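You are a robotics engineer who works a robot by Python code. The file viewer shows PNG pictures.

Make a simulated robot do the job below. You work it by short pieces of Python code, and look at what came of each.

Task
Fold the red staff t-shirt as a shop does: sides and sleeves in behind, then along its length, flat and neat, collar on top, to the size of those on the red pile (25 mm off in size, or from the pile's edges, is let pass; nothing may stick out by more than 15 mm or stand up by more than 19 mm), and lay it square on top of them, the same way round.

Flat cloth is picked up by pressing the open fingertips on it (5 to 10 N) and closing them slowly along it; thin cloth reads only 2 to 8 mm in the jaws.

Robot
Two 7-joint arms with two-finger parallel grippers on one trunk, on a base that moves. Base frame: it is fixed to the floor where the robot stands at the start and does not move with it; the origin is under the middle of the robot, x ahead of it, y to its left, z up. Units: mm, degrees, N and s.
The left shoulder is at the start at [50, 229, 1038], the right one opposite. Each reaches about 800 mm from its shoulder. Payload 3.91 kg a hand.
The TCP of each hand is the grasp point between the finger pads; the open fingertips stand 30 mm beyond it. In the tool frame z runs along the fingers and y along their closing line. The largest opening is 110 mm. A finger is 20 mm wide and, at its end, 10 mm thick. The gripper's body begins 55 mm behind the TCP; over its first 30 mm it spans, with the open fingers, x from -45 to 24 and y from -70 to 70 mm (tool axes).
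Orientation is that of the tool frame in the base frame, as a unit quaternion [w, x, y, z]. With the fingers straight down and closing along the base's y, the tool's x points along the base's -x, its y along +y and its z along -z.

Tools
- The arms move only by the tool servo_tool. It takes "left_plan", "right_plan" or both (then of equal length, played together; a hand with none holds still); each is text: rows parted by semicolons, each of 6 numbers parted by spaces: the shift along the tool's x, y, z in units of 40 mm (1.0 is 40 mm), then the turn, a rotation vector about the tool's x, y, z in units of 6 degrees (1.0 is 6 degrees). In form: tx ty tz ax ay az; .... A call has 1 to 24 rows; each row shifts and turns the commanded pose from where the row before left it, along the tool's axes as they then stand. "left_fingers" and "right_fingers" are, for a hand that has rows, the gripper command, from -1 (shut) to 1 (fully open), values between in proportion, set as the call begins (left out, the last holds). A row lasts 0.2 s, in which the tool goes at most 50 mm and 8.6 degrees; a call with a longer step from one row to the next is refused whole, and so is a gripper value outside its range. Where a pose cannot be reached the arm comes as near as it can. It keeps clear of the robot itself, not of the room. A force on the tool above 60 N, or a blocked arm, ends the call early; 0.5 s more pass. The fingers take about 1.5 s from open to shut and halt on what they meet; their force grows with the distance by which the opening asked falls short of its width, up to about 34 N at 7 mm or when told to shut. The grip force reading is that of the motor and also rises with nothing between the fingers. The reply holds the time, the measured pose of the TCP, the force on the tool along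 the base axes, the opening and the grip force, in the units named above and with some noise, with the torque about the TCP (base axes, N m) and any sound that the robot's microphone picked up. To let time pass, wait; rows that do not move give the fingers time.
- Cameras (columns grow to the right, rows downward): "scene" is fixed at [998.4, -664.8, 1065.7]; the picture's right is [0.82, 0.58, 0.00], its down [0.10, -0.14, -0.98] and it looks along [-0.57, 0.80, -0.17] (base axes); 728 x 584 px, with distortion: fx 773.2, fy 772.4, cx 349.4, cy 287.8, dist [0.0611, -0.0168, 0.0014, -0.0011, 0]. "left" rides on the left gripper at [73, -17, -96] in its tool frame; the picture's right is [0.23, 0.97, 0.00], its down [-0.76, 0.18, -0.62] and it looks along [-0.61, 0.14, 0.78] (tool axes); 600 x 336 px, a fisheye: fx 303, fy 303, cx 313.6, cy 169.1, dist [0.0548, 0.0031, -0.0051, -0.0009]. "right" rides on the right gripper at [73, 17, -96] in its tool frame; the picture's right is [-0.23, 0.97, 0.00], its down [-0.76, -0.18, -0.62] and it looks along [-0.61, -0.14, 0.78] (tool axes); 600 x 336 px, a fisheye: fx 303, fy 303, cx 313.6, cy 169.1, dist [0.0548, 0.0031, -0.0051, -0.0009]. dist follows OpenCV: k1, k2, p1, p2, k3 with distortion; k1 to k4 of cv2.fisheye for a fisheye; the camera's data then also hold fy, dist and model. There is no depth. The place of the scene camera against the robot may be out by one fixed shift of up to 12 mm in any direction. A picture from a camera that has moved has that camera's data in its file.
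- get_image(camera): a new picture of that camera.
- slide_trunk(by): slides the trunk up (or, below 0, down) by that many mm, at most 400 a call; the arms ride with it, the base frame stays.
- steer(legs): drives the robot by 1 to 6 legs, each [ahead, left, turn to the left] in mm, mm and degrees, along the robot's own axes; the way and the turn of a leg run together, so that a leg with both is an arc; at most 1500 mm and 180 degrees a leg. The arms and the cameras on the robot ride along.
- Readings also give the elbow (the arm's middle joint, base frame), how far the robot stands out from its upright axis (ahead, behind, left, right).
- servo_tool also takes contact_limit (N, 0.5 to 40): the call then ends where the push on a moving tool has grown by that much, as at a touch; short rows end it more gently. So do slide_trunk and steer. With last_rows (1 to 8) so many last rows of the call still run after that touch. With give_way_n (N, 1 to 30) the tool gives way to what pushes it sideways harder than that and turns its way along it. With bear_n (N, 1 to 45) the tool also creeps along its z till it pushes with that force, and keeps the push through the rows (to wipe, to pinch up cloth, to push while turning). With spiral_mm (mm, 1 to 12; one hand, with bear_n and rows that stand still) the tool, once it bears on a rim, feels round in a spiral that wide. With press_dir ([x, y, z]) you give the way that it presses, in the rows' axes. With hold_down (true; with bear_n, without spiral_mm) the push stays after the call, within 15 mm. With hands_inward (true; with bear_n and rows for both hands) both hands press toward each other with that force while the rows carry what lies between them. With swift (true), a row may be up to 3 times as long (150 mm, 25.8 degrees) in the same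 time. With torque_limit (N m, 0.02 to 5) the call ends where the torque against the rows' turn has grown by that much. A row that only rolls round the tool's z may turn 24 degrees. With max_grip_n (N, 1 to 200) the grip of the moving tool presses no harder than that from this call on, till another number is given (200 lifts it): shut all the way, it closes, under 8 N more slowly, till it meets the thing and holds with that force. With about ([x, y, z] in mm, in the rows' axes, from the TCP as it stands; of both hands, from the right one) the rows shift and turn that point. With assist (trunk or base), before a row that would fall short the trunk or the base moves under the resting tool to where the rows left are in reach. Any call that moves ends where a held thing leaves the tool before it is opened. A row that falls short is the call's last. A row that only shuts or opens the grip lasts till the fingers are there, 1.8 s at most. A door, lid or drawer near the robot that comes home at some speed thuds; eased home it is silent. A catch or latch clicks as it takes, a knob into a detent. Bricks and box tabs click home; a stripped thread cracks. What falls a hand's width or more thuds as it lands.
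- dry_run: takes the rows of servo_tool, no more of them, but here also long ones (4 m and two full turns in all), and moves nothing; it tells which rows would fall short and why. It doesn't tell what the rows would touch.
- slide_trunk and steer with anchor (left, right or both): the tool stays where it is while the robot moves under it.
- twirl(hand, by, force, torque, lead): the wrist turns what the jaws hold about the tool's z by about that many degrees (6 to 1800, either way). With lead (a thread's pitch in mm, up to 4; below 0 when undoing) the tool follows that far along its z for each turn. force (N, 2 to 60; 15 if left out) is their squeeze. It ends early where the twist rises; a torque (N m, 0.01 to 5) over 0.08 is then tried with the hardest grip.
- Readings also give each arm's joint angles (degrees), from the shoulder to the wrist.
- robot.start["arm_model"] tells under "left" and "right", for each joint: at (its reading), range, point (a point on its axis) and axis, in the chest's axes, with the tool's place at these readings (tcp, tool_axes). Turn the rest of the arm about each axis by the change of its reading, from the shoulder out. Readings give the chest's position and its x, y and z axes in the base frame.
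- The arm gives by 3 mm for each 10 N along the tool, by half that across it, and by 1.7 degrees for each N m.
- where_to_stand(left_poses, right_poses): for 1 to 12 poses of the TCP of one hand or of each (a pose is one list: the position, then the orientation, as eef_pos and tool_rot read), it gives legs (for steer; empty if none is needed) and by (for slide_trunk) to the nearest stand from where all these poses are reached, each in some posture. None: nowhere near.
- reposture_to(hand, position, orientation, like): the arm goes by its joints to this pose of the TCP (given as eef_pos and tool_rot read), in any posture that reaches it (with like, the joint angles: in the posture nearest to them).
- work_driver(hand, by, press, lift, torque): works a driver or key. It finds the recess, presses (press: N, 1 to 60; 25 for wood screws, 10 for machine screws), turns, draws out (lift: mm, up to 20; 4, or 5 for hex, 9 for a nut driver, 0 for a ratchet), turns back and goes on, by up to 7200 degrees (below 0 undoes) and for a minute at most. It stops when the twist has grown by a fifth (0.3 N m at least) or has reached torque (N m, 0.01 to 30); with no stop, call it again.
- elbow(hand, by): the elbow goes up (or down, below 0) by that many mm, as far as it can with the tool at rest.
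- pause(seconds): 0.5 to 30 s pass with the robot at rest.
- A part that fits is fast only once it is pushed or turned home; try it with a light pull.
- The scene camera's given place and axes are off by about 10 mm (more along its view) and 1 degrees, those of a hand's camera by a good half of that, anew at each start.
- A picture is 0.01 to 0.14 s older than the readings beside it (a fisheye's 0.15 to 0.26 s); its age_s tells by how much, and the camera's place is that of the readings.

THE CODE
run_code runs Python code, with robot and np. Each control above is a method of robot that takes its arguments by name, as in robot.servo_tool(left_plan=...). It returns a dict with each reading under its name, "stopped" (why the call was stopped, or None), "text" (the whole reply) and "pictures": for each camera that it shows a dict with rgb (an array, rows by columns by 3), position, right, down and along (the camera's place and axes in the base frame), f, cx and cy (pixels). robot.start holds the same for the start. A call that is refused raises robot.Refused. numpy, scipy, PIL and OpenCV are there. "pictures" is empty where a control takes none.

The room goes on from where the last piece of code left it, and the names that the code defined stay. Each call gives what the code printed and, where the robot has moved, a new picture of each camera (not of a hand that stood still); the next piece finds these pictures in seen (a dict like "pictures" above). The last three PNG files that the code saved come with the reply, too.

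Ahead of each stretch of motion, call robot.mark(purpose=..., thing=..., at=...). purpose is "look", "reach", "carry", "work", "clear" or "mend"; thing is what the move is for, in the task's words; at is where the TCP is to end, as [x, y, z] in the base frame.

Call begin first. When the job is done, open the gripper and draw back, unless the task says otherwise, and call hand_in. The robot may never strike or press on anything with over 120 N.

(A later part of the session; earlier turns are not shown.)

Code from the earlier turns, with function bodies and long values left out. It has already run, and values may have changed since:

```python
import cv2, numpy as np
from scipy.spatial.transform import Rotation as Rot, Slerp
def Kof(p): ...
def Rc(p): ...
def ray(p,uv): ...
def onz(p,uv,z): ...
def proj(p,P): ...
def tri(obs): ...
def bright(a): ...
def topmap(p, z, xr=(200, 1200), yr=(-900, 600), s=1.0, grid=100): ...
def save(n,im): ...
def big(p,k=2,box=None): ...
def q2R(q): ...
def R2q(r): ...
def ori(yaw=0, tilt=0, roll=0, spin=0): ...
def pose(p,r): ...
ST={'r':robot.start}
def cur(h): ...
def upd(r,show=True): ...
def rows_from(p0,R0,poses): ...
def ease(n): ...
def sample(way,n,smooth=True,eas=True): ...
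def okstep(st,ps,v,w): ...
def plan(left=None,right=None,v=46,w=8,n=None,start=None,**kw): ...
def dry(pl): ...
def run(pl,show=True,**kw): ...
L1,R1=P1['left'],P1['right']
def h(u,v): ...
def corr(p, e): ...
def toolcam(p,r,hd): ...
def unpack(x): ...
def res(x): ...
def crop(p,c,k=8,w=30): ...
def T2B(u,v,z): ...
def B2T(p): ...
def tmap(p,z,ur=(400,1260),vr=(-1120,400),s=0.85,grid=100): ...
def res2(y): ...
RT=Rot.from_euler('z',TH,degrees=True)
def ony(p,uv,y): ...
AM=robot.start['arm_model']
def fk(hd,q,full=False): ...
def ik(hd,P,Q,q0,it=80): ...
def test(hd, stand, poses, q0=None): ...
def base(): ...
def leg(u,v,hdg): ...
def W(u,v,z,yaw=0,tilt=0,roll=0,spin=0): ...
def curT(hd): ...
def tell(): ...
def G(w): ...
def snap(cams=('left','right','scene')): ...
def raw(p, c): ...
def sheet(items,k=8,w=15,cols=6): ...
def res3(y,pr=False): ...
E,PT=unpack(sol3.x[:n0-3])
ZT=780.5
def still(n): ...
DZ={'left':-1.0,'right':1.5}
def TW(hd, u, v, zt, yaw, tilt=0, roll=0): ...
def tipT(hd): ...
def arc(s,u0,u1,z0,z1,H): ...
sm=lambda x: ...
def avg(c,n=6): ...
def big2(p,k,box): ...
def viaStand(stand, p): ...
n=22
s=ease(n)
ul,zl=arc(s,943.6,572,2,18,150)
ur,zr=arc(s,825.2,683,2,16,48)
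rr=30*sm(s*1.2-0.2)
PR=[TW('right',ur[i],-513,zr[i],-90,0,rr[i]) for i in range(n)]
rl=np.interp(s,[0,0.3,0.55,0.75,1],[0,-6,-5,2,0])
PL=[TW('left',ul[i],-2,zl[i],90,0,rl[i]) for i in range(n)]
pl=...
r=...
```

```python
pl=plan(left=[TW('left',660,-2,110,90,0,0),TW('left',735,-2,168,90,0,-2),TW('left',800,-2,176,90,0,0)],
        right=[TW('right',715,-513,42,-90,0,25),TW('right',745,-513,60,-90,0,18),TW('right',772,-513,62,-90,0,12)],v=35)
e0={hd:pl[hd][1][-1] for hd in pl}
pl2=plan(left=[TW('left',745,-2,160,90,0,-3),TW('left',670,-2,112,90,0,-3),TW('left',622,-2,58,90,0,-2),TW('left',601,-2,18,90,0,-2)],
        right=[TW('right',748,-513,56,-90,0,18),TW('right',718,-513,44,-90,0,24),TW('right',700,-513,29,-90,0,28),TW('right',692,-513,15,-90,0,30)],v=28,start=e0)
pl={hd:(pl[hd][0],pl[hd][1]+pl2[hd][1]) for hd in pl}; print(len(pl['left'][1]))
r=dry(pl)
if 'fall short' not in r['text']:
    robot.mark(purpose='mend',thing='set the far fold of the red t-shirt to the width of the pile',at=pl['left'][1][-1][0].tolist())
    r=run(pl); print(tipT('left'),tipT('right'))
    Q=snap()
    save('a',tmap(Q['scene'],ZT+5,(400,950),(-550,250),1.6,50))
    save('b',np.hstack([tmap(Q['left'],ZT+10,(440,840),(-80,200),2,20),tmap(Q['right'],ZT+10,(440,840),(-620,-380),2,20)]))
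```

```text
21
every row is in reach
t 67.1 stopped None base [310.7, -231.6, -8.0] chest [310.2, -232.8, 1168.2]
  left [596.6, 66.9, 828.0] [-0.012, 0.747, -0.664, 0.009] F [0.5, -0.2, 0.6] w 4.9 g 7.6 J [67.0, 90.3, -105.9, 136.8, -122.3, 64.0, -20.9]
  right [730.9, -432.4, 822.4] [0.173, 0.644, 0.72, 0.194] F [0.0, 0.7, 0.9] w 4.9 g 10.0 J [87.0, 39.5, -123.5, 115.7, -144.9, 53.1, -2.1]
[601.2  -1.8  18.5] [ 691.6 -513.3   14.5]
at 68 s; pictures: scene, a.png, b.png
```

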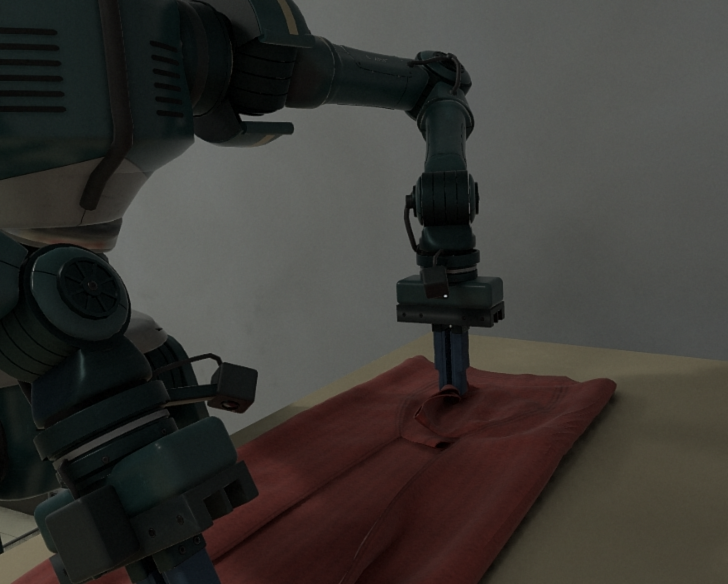

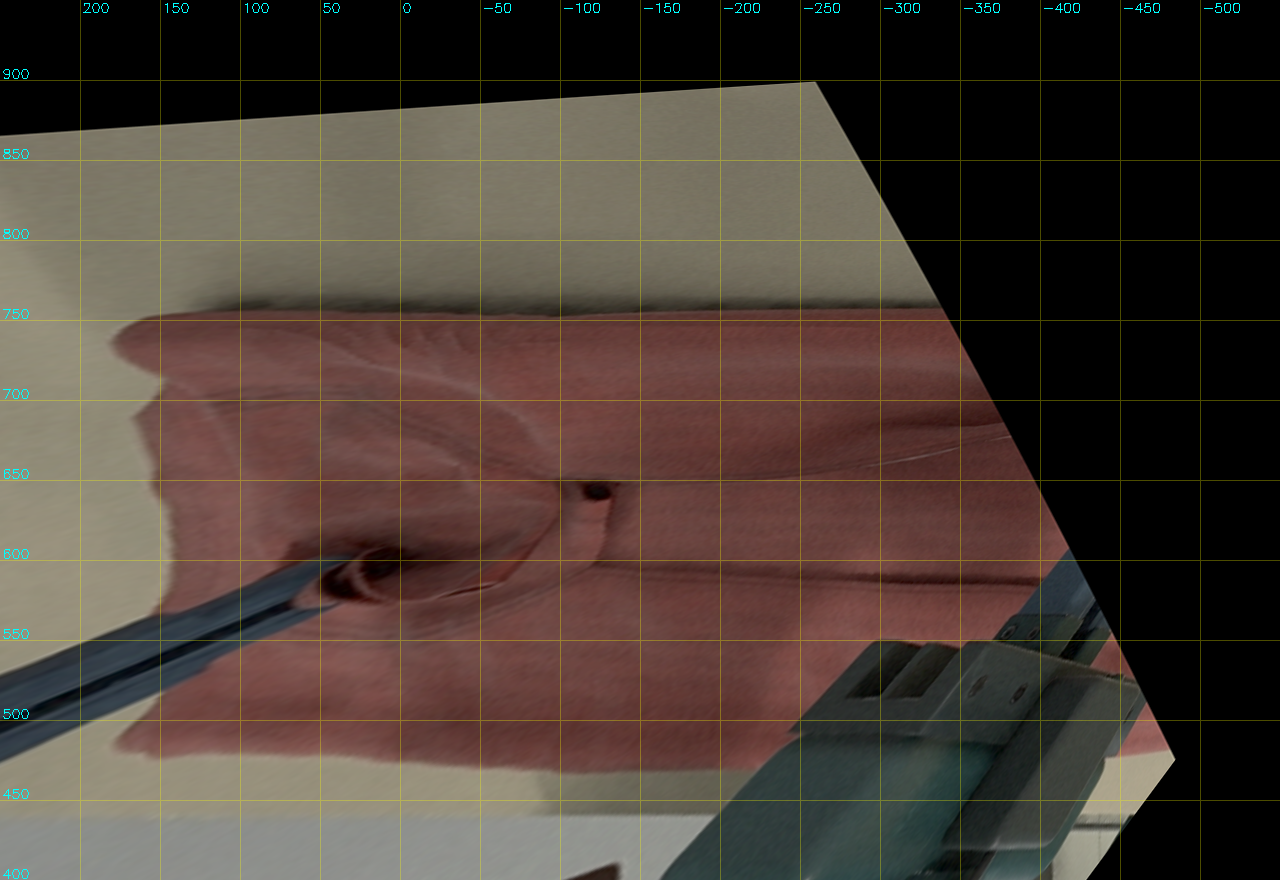

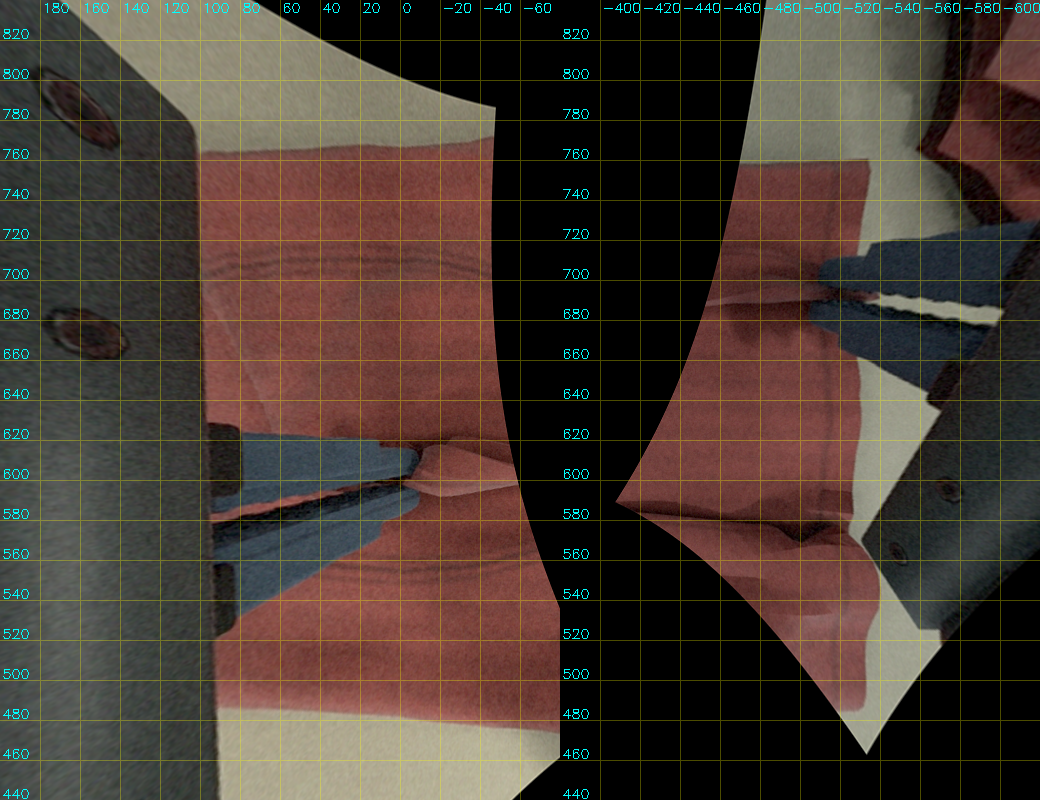

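```python
pl=plan(left=[TW('left',573,-4,18,90,0,5)],right=[TW('right',668,-513,16,-90,0,10)],n=5)
e0={hd:pl[hd][1][-1] for hd in pl}
pl2=plan(left=[TW('left',526,-10,17,90,0,14)],right=[TW('right',640,-511,13,-90,0,-5)],v=12,start=e0)
pl={hd:(pl[hd][0],pl[hd][1]+pl2[hd][1]) for hd in pl}
r=dry(pl)
if 'fall short' not in r['text']:
    robot.mark(purpose='work',thing='let go and stroke the far flap of the red t-shirt flat',at=pl['left'][1][-1][0].tolist())
    r=run(pl,left_fingers=G(30),right_fingers=G(30)); print(tipT('left'),tipT('right'))
    Q=snap(); save('c',big2(Q['scene'],5,(330,330,630,500)))
```

```text
every row is in reach
t 70.2 stopped None base [310.7, -231.6, -8.0] chest [310.2, -232.7, 1168.5]
  left [530.8, 51.5, 824.5] [0.089, 0.739, -0.662, -0.081] F [0.3, -0.3, 0.1] w 29.6 g 0.1 J [63.8, 89.0, -106.5, 138.5, -110.8, 68.6, -23.4]
  right [696.7, -433.6, 825.4] [-0.028, 0.664, 0.746, -0.034] F [0.4, 0.3, 0.7] w 30.0 g 0.3 J [92.7, 31.3, -122.6, 101.7, -89.8, 62.0, -36.1]
[526.   -9.5  15.9] [ 639.8 -510.6   13.5]
at 70 s; pictures: scene, right, left, c.png
```

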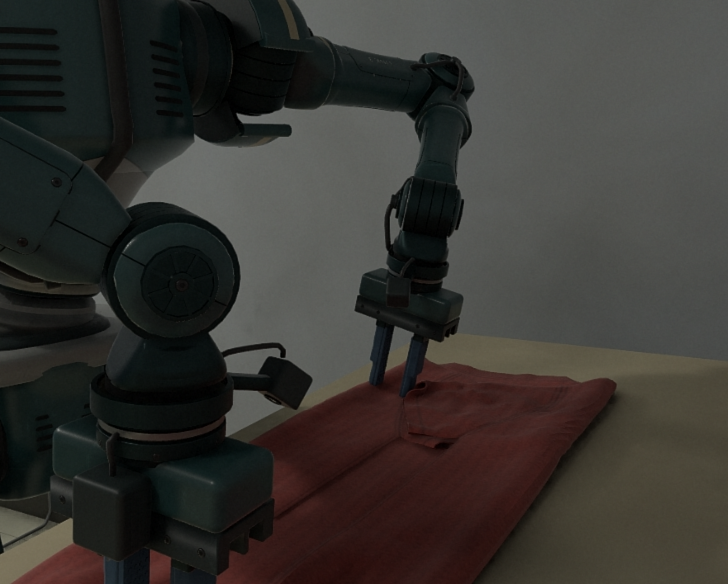

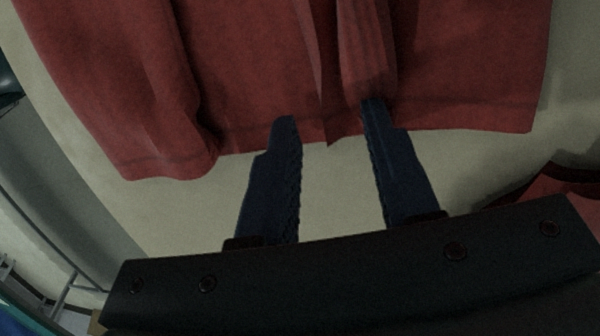

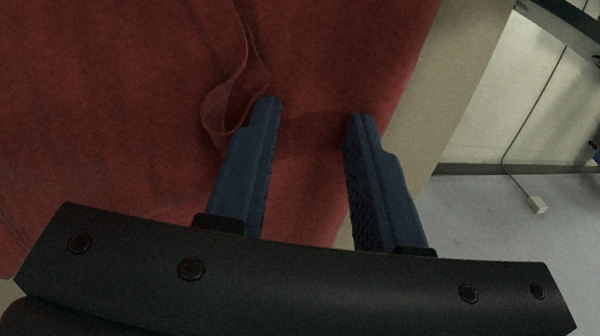

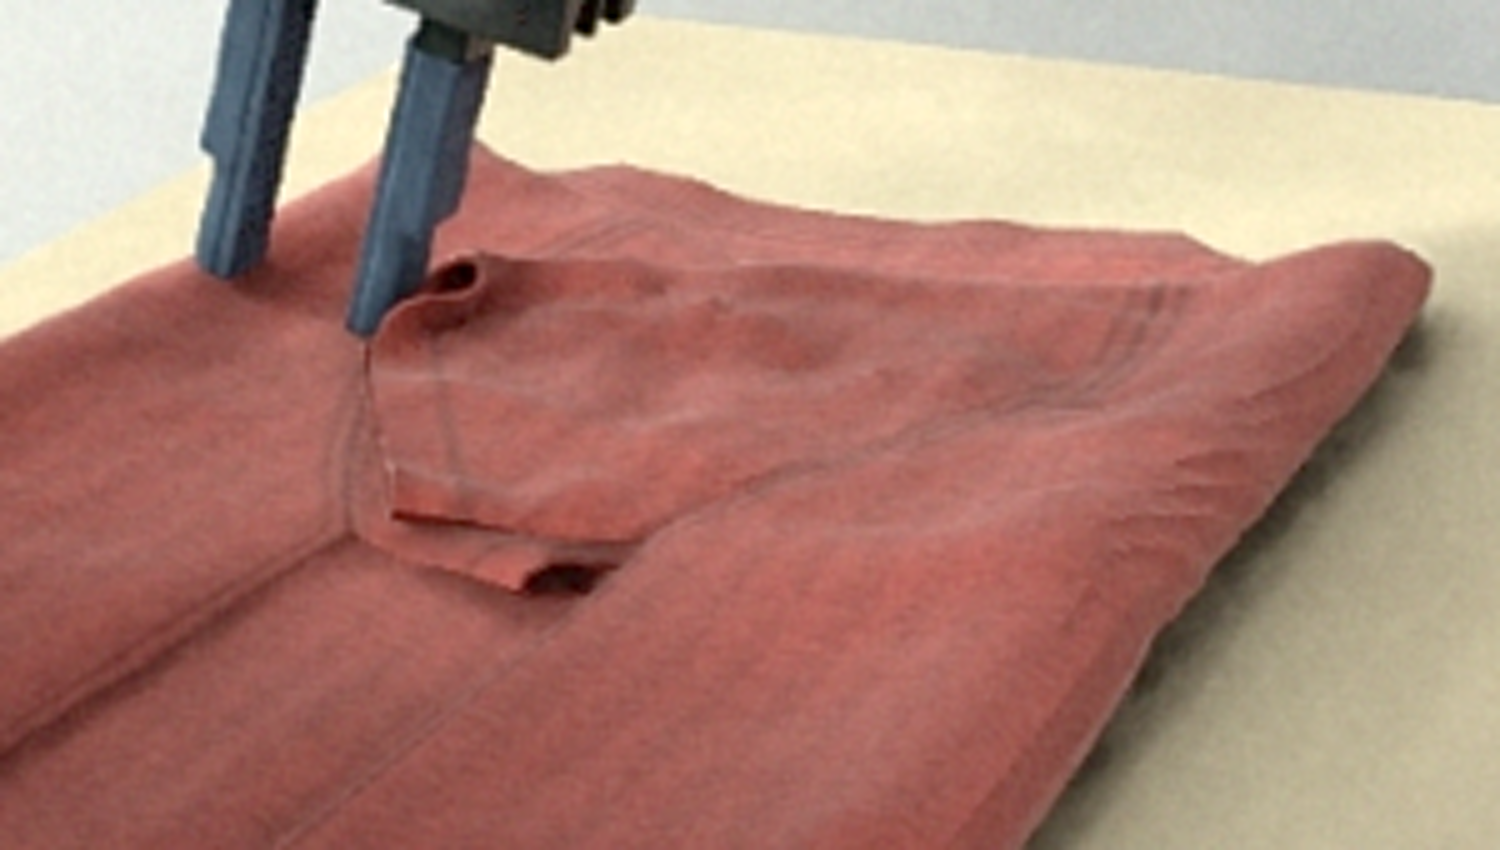

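```python
Q={c:avg(c,3) for c in('left','right','scene')}
save('a',big2(Q['right'],4,(90,0,450,220))); save('b',np.hstack([tmap(Q['left'],ZT+18,(460,700),(-80,100),3,20),tmap(Q['right'],ZT+12,(460,780),(-580,-420),3,20)[:720]]))
save('c',big2(Q['left'],5,(150,0,350,220)))
```

```text
at 70 s; pictures: a.png, b.png, c.png
```

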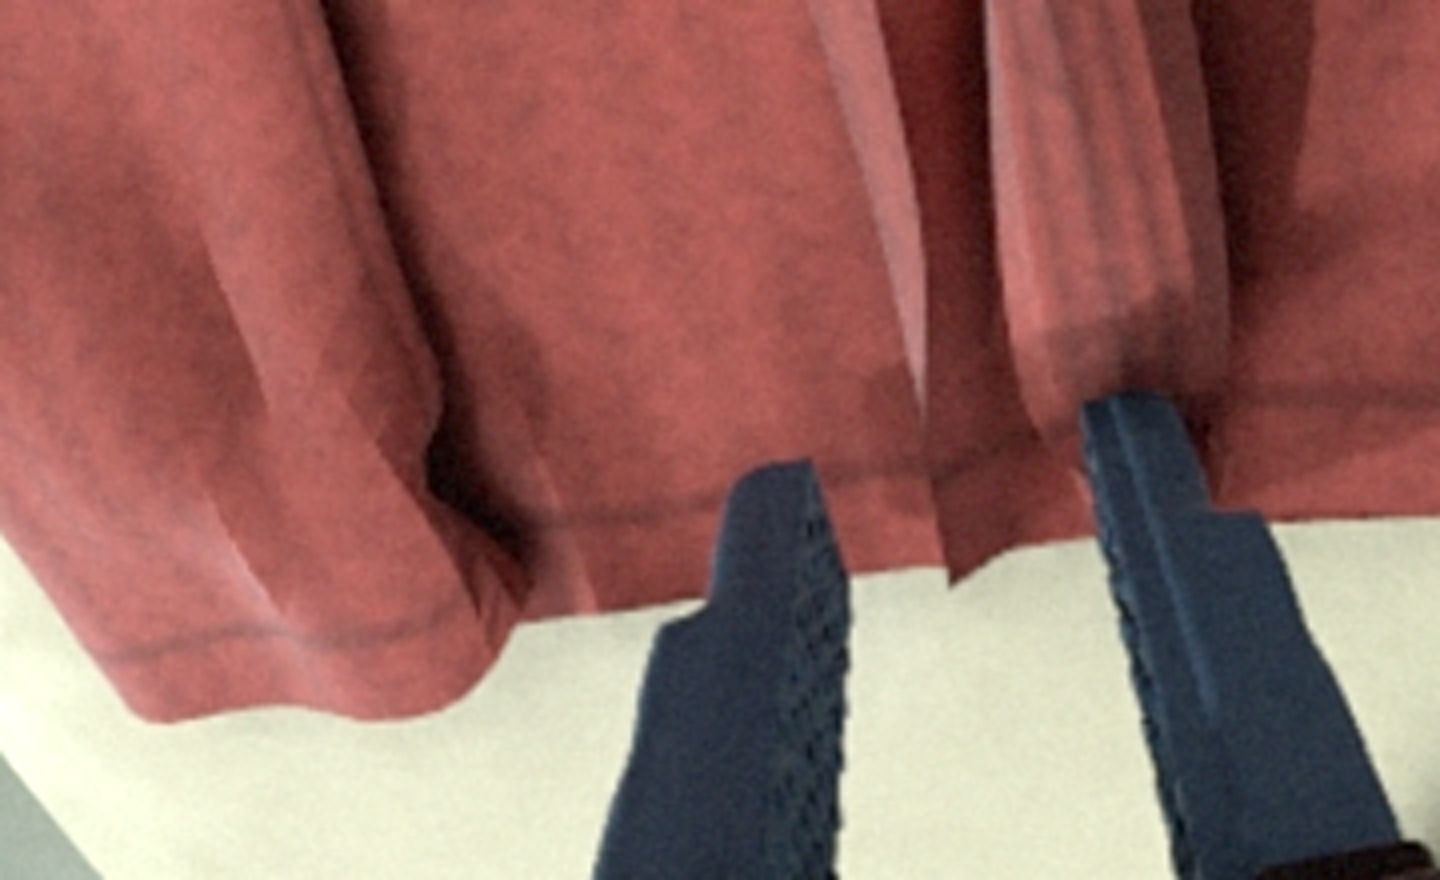

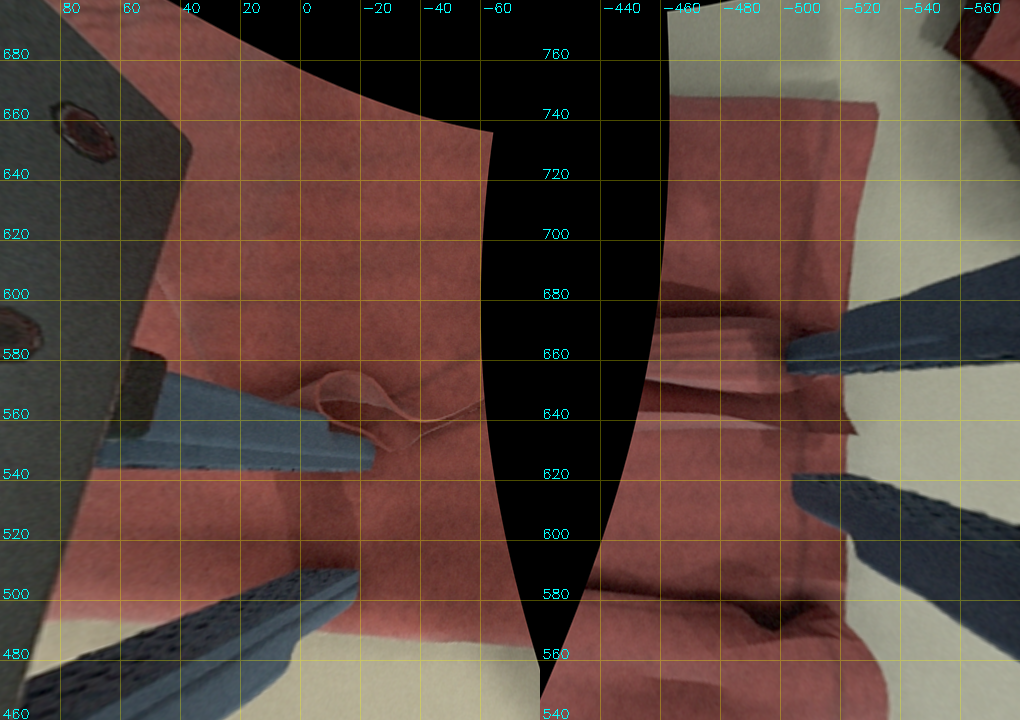

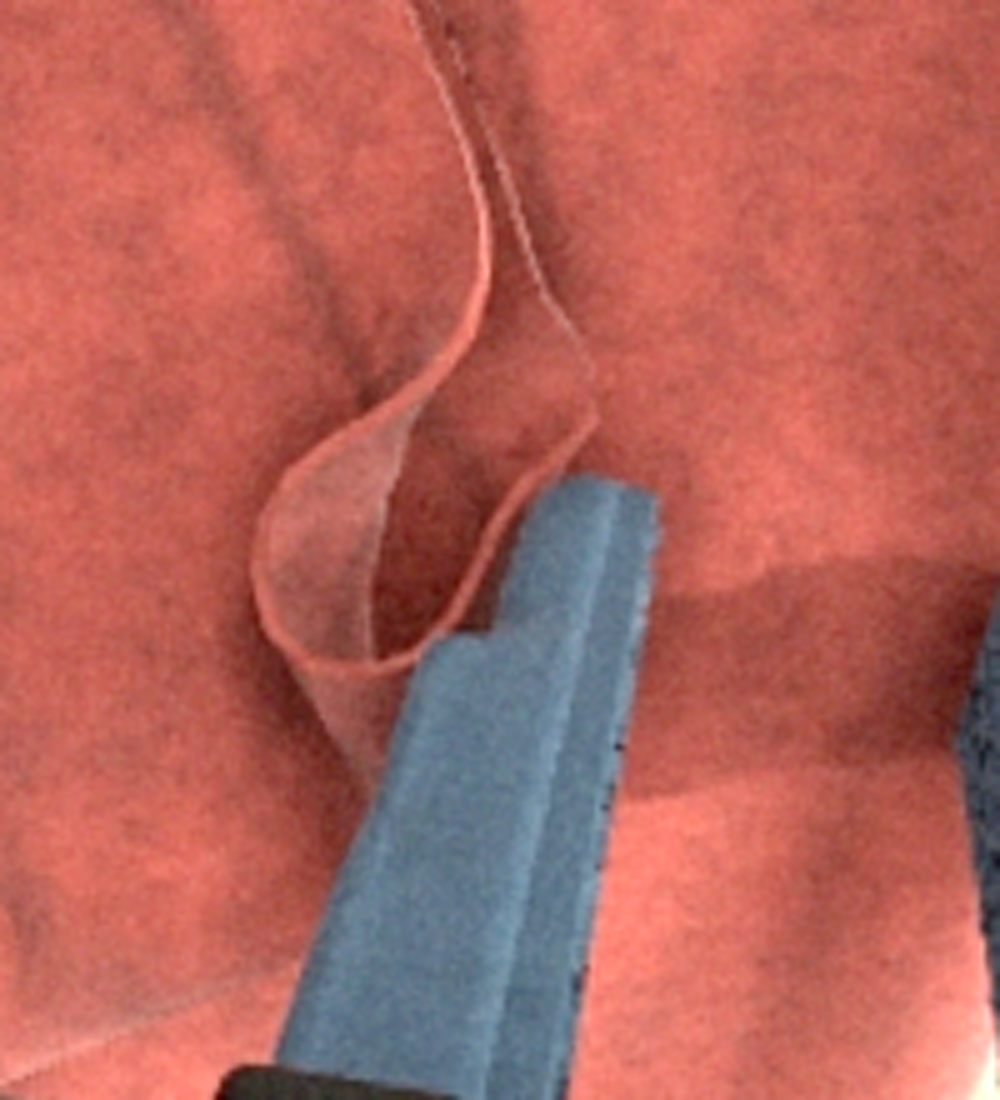

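```python
pl=plan(left=[TW('left',530,-10,42,90,0,14),TW('left',580,-10,50,90,0,6),TW('left',602,-10,30,90,0,2),TW('left',578,-12,18,90,0,2),TW('left',545,-14,15,90,0,6)],v=22)
r=dry(pl)
if 'fall short' not in r['text']:
    robot.mark(purpose='work',thing='press the curled corners of the red t-shirt flat',at=pl['left'][1][-1][0].tolist())
    r=run(pl,left_fingers=G(6))
    r=upd(robot.servo_tool(left_plan=still(7),right_plan=still(7),bear_n=8)); print(tipT('left'),tipT('right'))
    Q=snap(); save('c',big2(Q['scene'],5,(330,330,630,500))); save('a',big2(Q['right'],4,(90,0,450,220)))
```

```text
every row is in reach
t 71.4 stopped None base [310.7, -231.6, -8.0] chest [310.3, -232.7, 1168.5]
  left [547.0, 48.6, 825.2] [0.039, 0.747, -0.663, -0.034] F [0.0, -0.2, 0.1] w 14.8 g 0.1 J [63.0, 89.5, -106.3, 141.0, -120.2, 66.3, -17.7]
  right [696.9, -433.7, 825.4] [-0.027, 0.664, 0.746, -0.033] F [0.4, 0.2, 0.6] w 30.0 g 0.2 J [92.8, 31.3, -122.7, 101.7, -89.8, 61.9, -36.1]
t 73.4 stopped None base [310.7, -231.6, -8.0] chest [309.6, -233.1, 1168.4]
  left [545.3, 47.5, 816.7] [0.04, 0.747, -0.663, -0.032] F [-1.0, -0.1, 9.7] w 6.5 g 0.1 J [61.8, 88.6, -107.0, 140.0, -121.5, 64.8, -17.2]
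  right [696.3, -434.0, 819.2] [-0.024, 0.665, 0.746, -0.03] F [0.7, -0.8, 7.7] w 30.0 g 0.0 J [92.0, 31.2, -123.0, 101.5, -91.0, 61.1, -35.4]
[544.1 -15.4   7.4] [ 639.7 -511.     7.3]
at 73 s; pictures: scene, right, left, c.png, a.png
```

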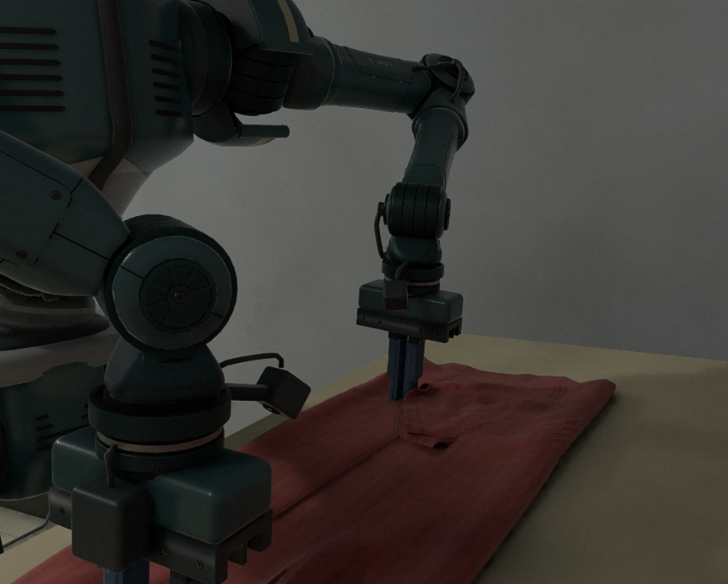

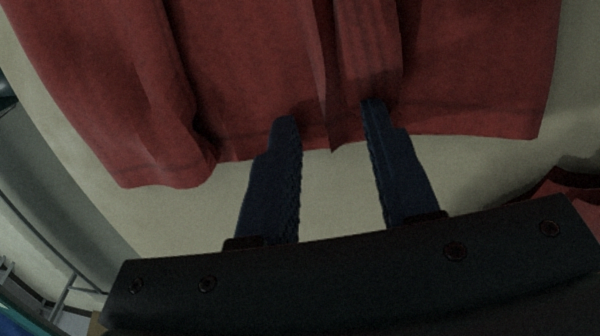

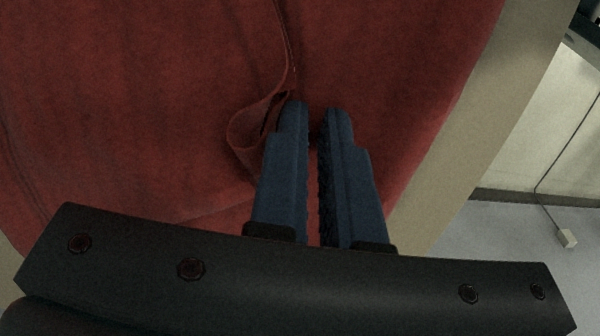

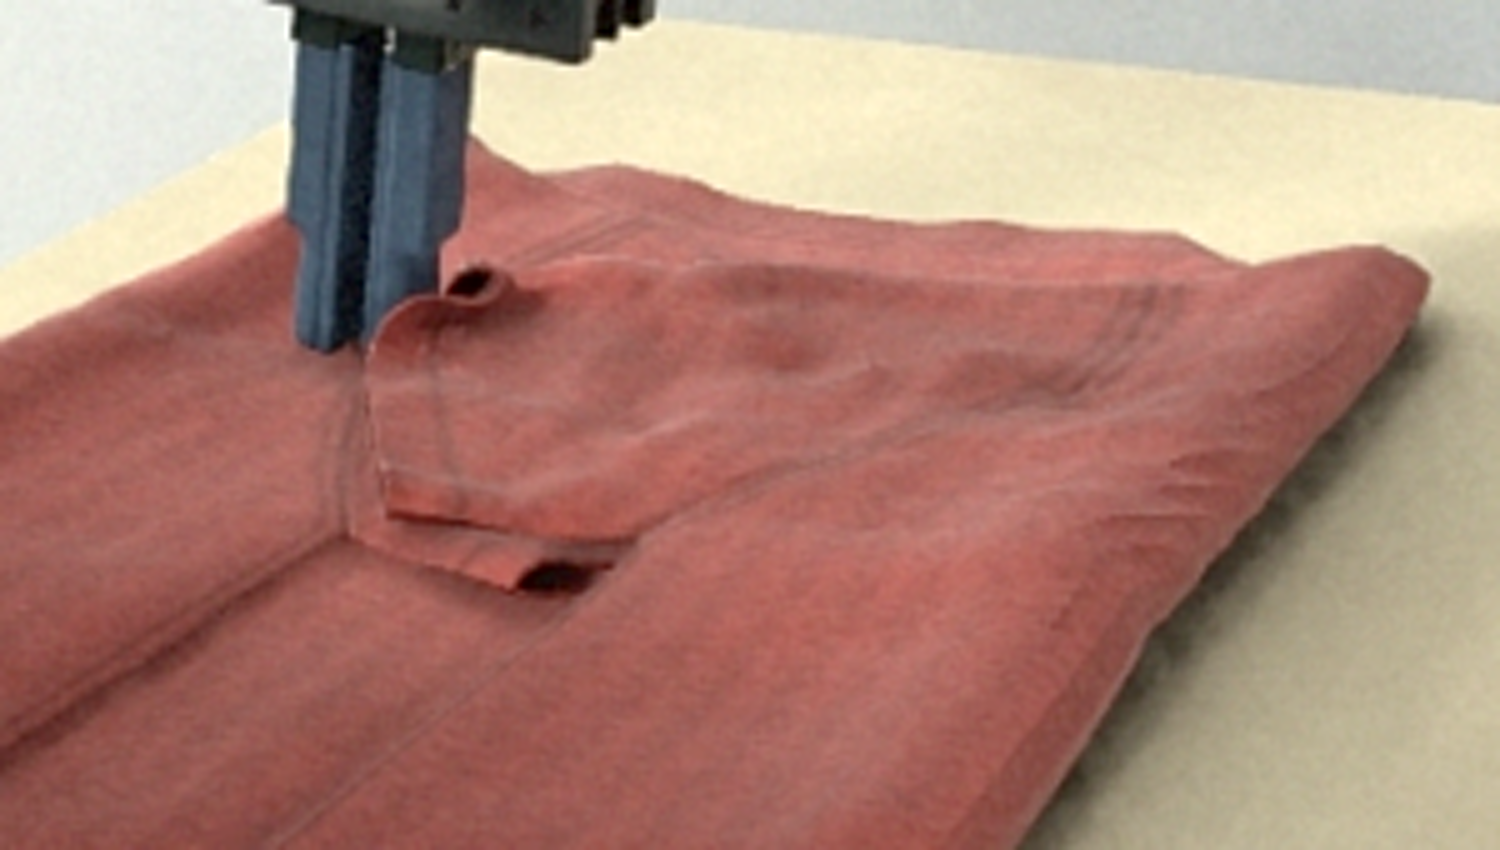

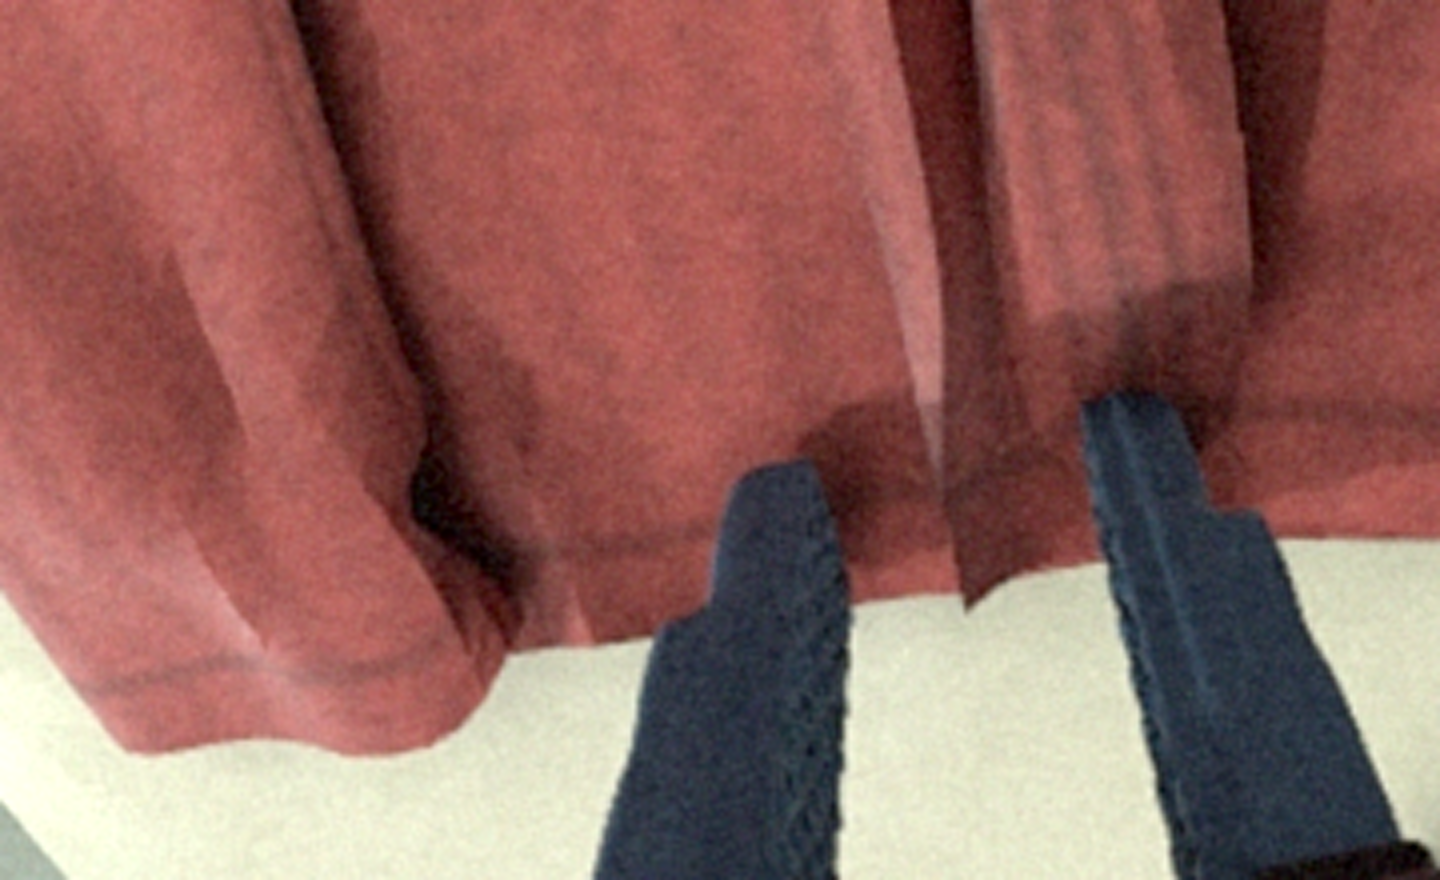

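```python
def plan(left=None,right=None,v=46,w=8,n=None,start=None,**kw):
    Wp={h:[(start or {}).get(h) or cur(h)]+list(x) for h,x in(('left',left),('right',right)) if x}
    Lg=max(sum(np.linalg.norm(np.array(a[0])-b[0]) for a,b in zip(x[:-1],x[1:])) for x in Wp.values())
    for m in ([n] if n else range(max(2,int(np.ceil(Lg/v))+1),200)):
        Sx={h:sample(Wp[h],m,**kw) for h in Wp}
        if n or all(okstep(Wp[h][0],Sx[h],v,w) for h in Wp): break
    return {h:(Wp[h][0],Sx[h]) for h in Wp}
def chain(a,b): return {hd:(a[hd][0],a[hd][1]+b[hd][1]) for hd in a}
def ends(a): return {hd:a[hd][1][-1] for hd in a}
pl=plan(left=[TW('left',545,-14,38,90,0,6),TW('left',600,-12,42,90,0,2),TW('left',610,-12,15,90,0,0)],
        right=[TW('right',640,-511,36,-90,0,-3),TW('right',560,-512,48,-90),TW('right',534,-512,40,-90)],v=22)
pl=chain(pl,plan(left=[TW('left',580,-12,13,90,0,1),TW('left',540,-13,13,90,0,5)],right=[TW('right',532,-512,12,-90)],v=12,start=ends(pl)))
print(len(pl['left'][1])); r=dry(pl)
if 'fall short' not in r['text']:
    robot.mark(purpose='mend',thing='unroll the far sleeve tip and flatten the near hem corner',at=pl['left'][1][-1][0].tolist())
    r=run(pl); print(tipT('left'),tipT('right'))
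    Q=snap(); save('c',big2(Q['scene'],5,(330,330,630,500))); save('a',big2(Q['right'],3,(90,0,550,220)))
```

```text
17
every row is in reach
t 77.2 stopped None base [310.7, -231.6, -8.1] chest [310.5, -232.6, 1167.9]
  left [540.7, 50.2, 820.6] [0.032, 0.745, -0.665, -0.029] F [1.1, -0.1, 1.4] w 4.9 g 0.7 J [58.4, 90.3, -104.1, 141.8, -123.5, 64.9, -16.8]
  right [587.2, -447.4, 822.3] [-0.004, 0.665, 0.747, -0.007] F [0.0, 0.0, 0.4] w 30.0 g 0.0 J [91.0, 44.1, -126.3, 127.6, -112.2, 62.5, -16.0]
[540.3 -12.   11.2] [ 531.6 -511.8   10.3]
at 77 s; pictures: scene, right, left, c.png, a.png
```

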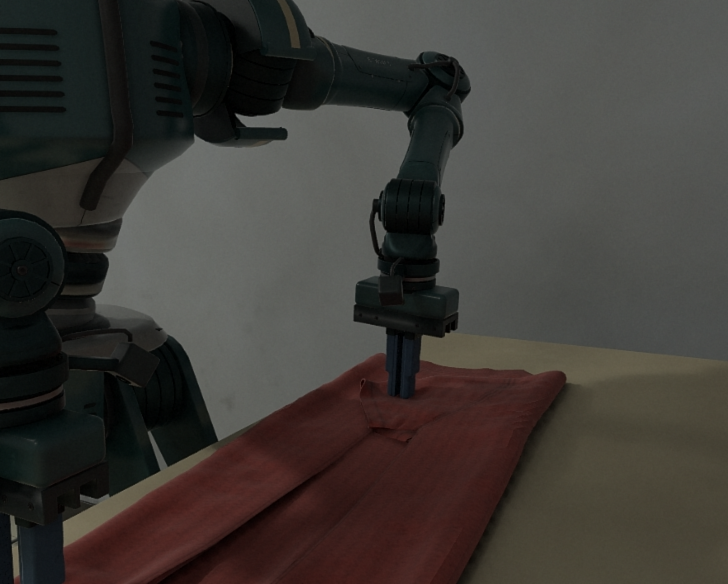

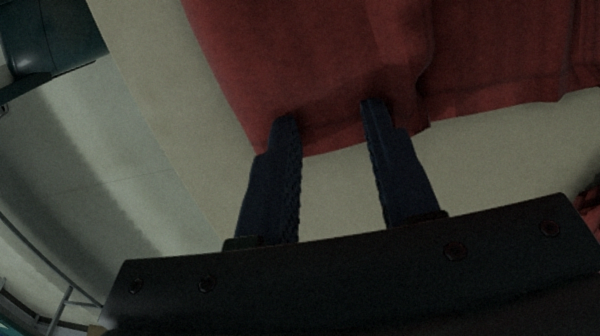

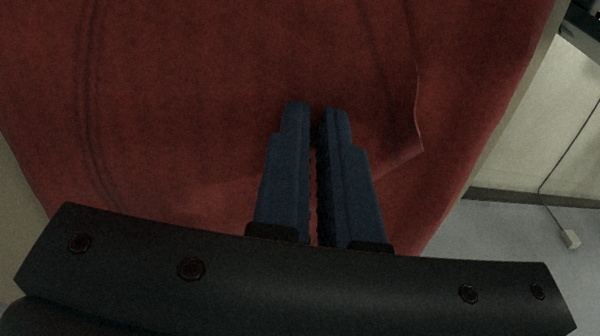

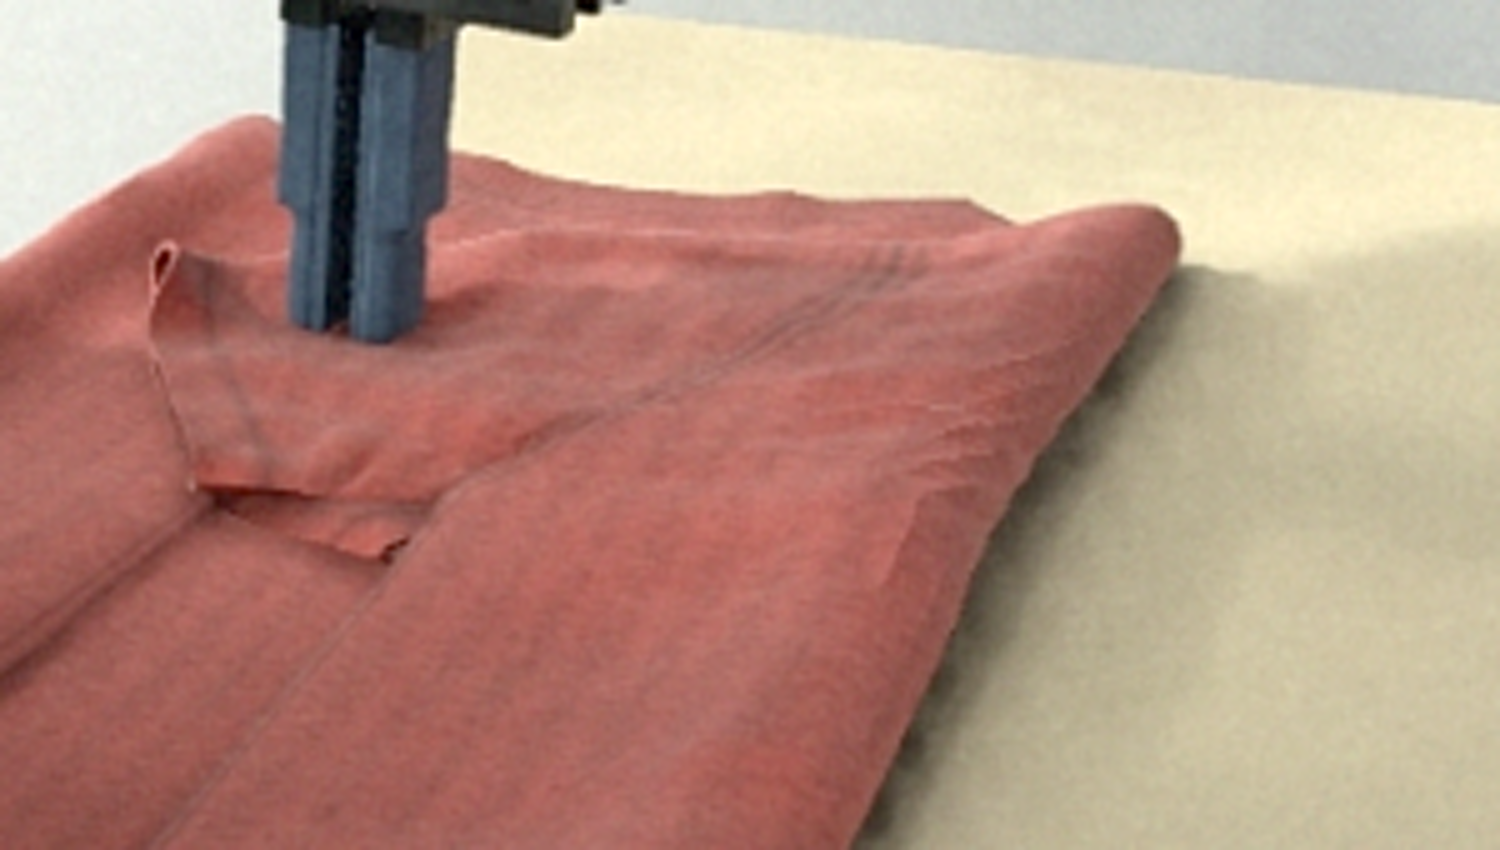

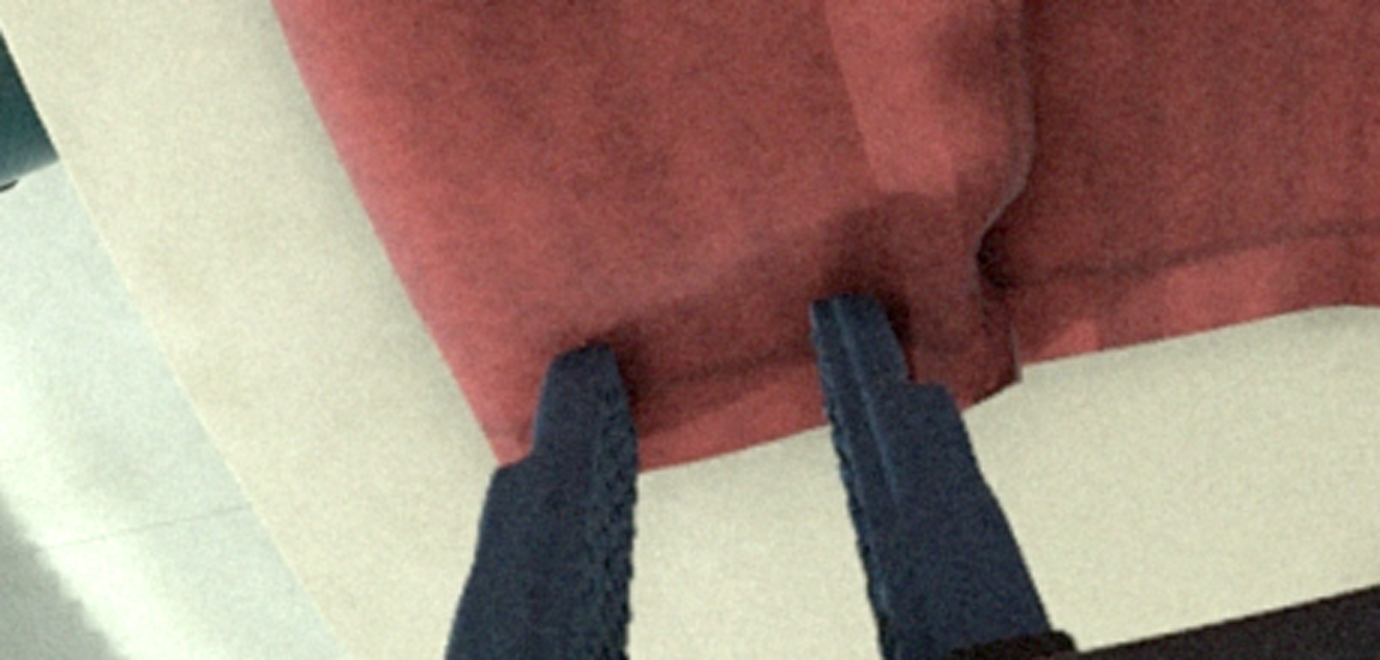

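```python
Q={c:avg(c,3) for c in('left','right','scene')}
save('a',tmap(Q['scene'],ZT+7,(380,900),(-550,250),1.6,50))
save('b',np.hstack([tmap(Q['left'],ZT+10,(400,800),(-80,200),2,20),tmap(Q['right'],ZT+8,(400,800),(-620,-380),2,20)]))
X,e=tri([(Q['scene'],(330+165/5,330+245/5)),(Q['left'],(422,150))]); print(B2T(X)-[0,0,ZT],e)
```

```text
[493.9 -15.1  24.1] [array([-2.9, -1.3]), array([-8. , -0.7])]
at 77 s; pictures: a.png, b.png
```

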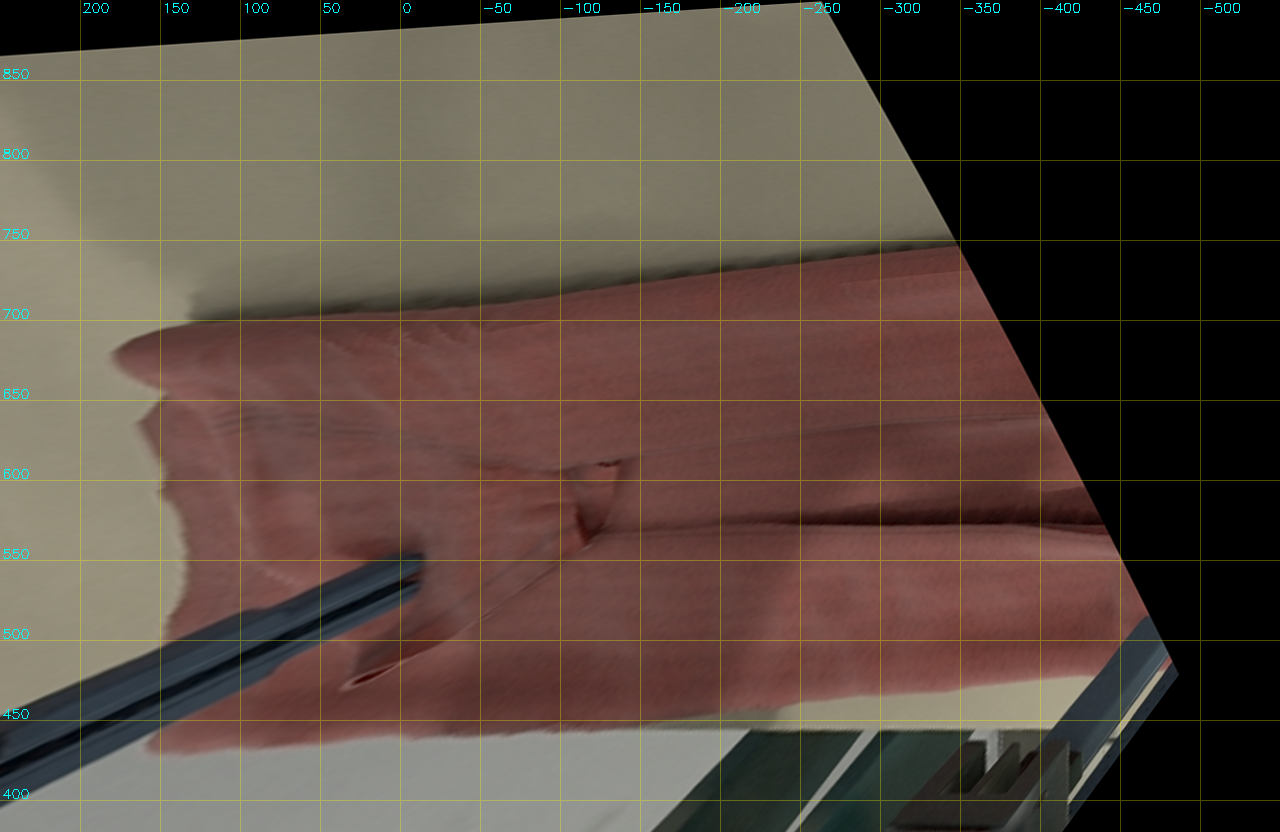

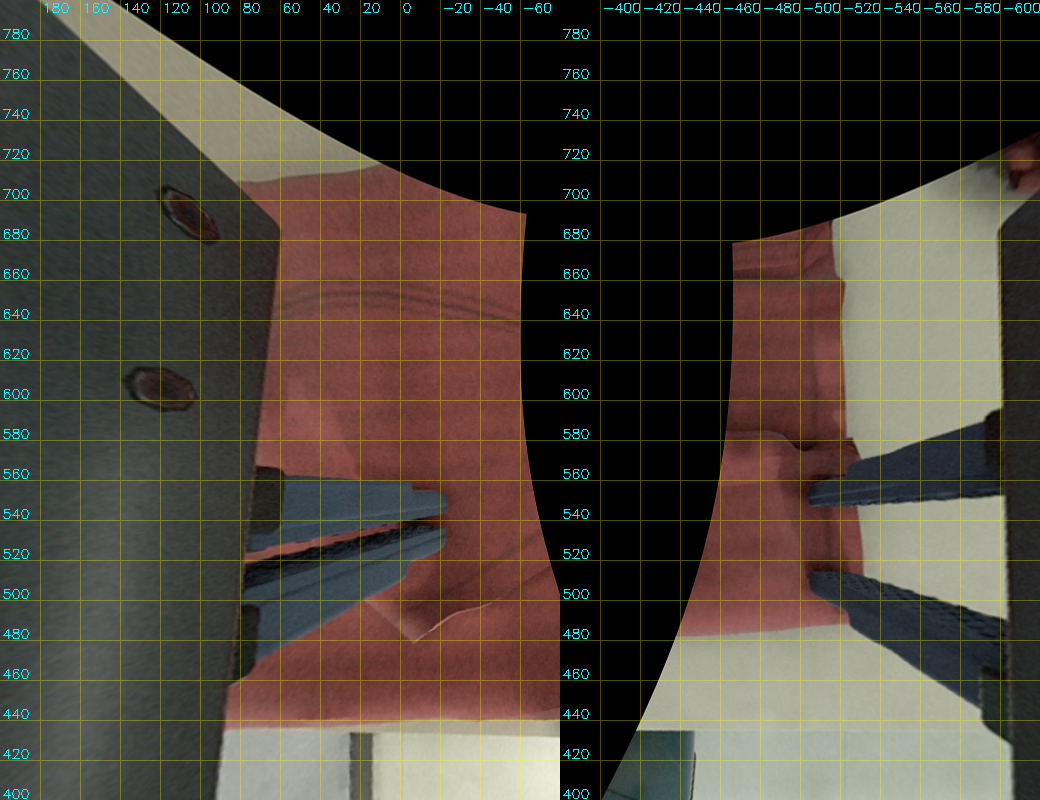

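```python
def segd(a,b,c,d):
    t=np.linspace(0,1,9)[:,None]; A=a+(b-a)*t; C=c+(d-c)*t
    return np.linalg.norm(A[:,None]-C[None],axis=2).min()
def caps(hd,q):
    p,r,pts,ax=fk(hd,q,True); z=r[:,2]; cam=p+r@np.array([80,-17 if hd=='left' else 17,-100.])
    return [(pts[1],pts[3],50),(pts[3],pts[5],45),(pts[5],p-95*z,45),(p-75*z-50*r[:,1],p-75*z+50*r[:,1],32),(cam,cam,24)]
def sim(stand,seq,q0=None,verbose=False):
    # seq: list of (left pose,right pose) in the base frame; returns worst error, limit margin, clearance
    Rb=Rot.from_euler('z',stand[2],degrees=True); q=dict(q0 or {hd:ST['r'][hd+'_joint angles'] for hd in('left','right')}); we=0;wm=99;wc=999;emin=200
    for ps in seq:
        for hd,(p,o) in zip(('left','right'),ps):
            P=Rb.inv().apply(B2T(p)-[stand[0],stand[1],stand[3]])
            q[hd],e,el=ik(hd,P,Rb.inv()*RT.inv()*o,q[hd],it=45); rg=np.array(AM[hd]['range'])
            m=np.minimum(q[hd]-rg[:,0],rg[:,1]-q[hd]); we=max(we,e); wm=min(wm,m.min()); emin=min(emin,q[hd][3])
            if verbose: print(hd,B2T(p),'e %.1f'%e,np.round(q[hd]),'elb z %.0f'%(el[2]+stand[3]))
        c=min(segd(a[0],a[1],b[0],b[1])-a[2]-b[2] for a in caps('left',q['left']) for b in caps('right',q['right'])); wc=min(wc,c)
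        if verbose: print('   clear %.0f'%c)
    return we,wm,wc,emin,q
AX=5.3; ea=np.array([-np.sin(np.radians(AX)),np.cos(np.radians(AX))]); eb=np.array([ea[1],-ea[0]])
def hemposes(s,z,lean,C=np.array([622,-492.]),half=105,toe=8):
    c=C+s*ea
    return (TW('left',*(c+half*eb),z,AX,-toe*0,-lean) if toe==0 else (lambda o:(T2B(*(c+half*eb),ZT+z+DZ['left'])-30*o.apply([0,0,1]),o))(RT*Rot.from_euler('z',AX,degrees=True)*Rot.from_euler('x',-lean,degrees=True)*ori(0,-toe)),
            (lambda o:(T2B(*(c-half*eb),ZT+z+DZ['right'])-30*o.apply([0,0,1]),o))(RT*Rot.from_euler('z',AX,degrees=True)*Rot.from_euler('x',-lean,degrees=True)*ori(180,-toe)))
print([np.round((RT.inv()*o).apply([0,0,1]),2) for p,o in hemposes(0,0,45)])
pre=[(TW('left',640,-250,80,50),TW('right',520,-500,80,-130))]
seq=pre+[hemposes(0,70,0),hemposes(0,3,0),hemposes(40,120,5),hemposes(130,230,15),hemposes(200,130,35),hemposes(215,25,45),hemposes(270,20,0)]
out=[]
for hdg in(-45,-30,-15):
  for u in(130,200,260):
    for v in(-330,-230,-130):
        we,wm,wc,em,_=sim((u,v,hdg,1168),seq); out.append((hdg,u,v,round(we,1),round(wm),round(wc),round(em)))
for o in out:
    if o[3]<3: print(o)
```

```text
[array([-0.1, -0.7, -0.7]), array([ 0.2, -0.7, -0.7])]
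at 77 s; pictures: none, as the robot has not moved
```

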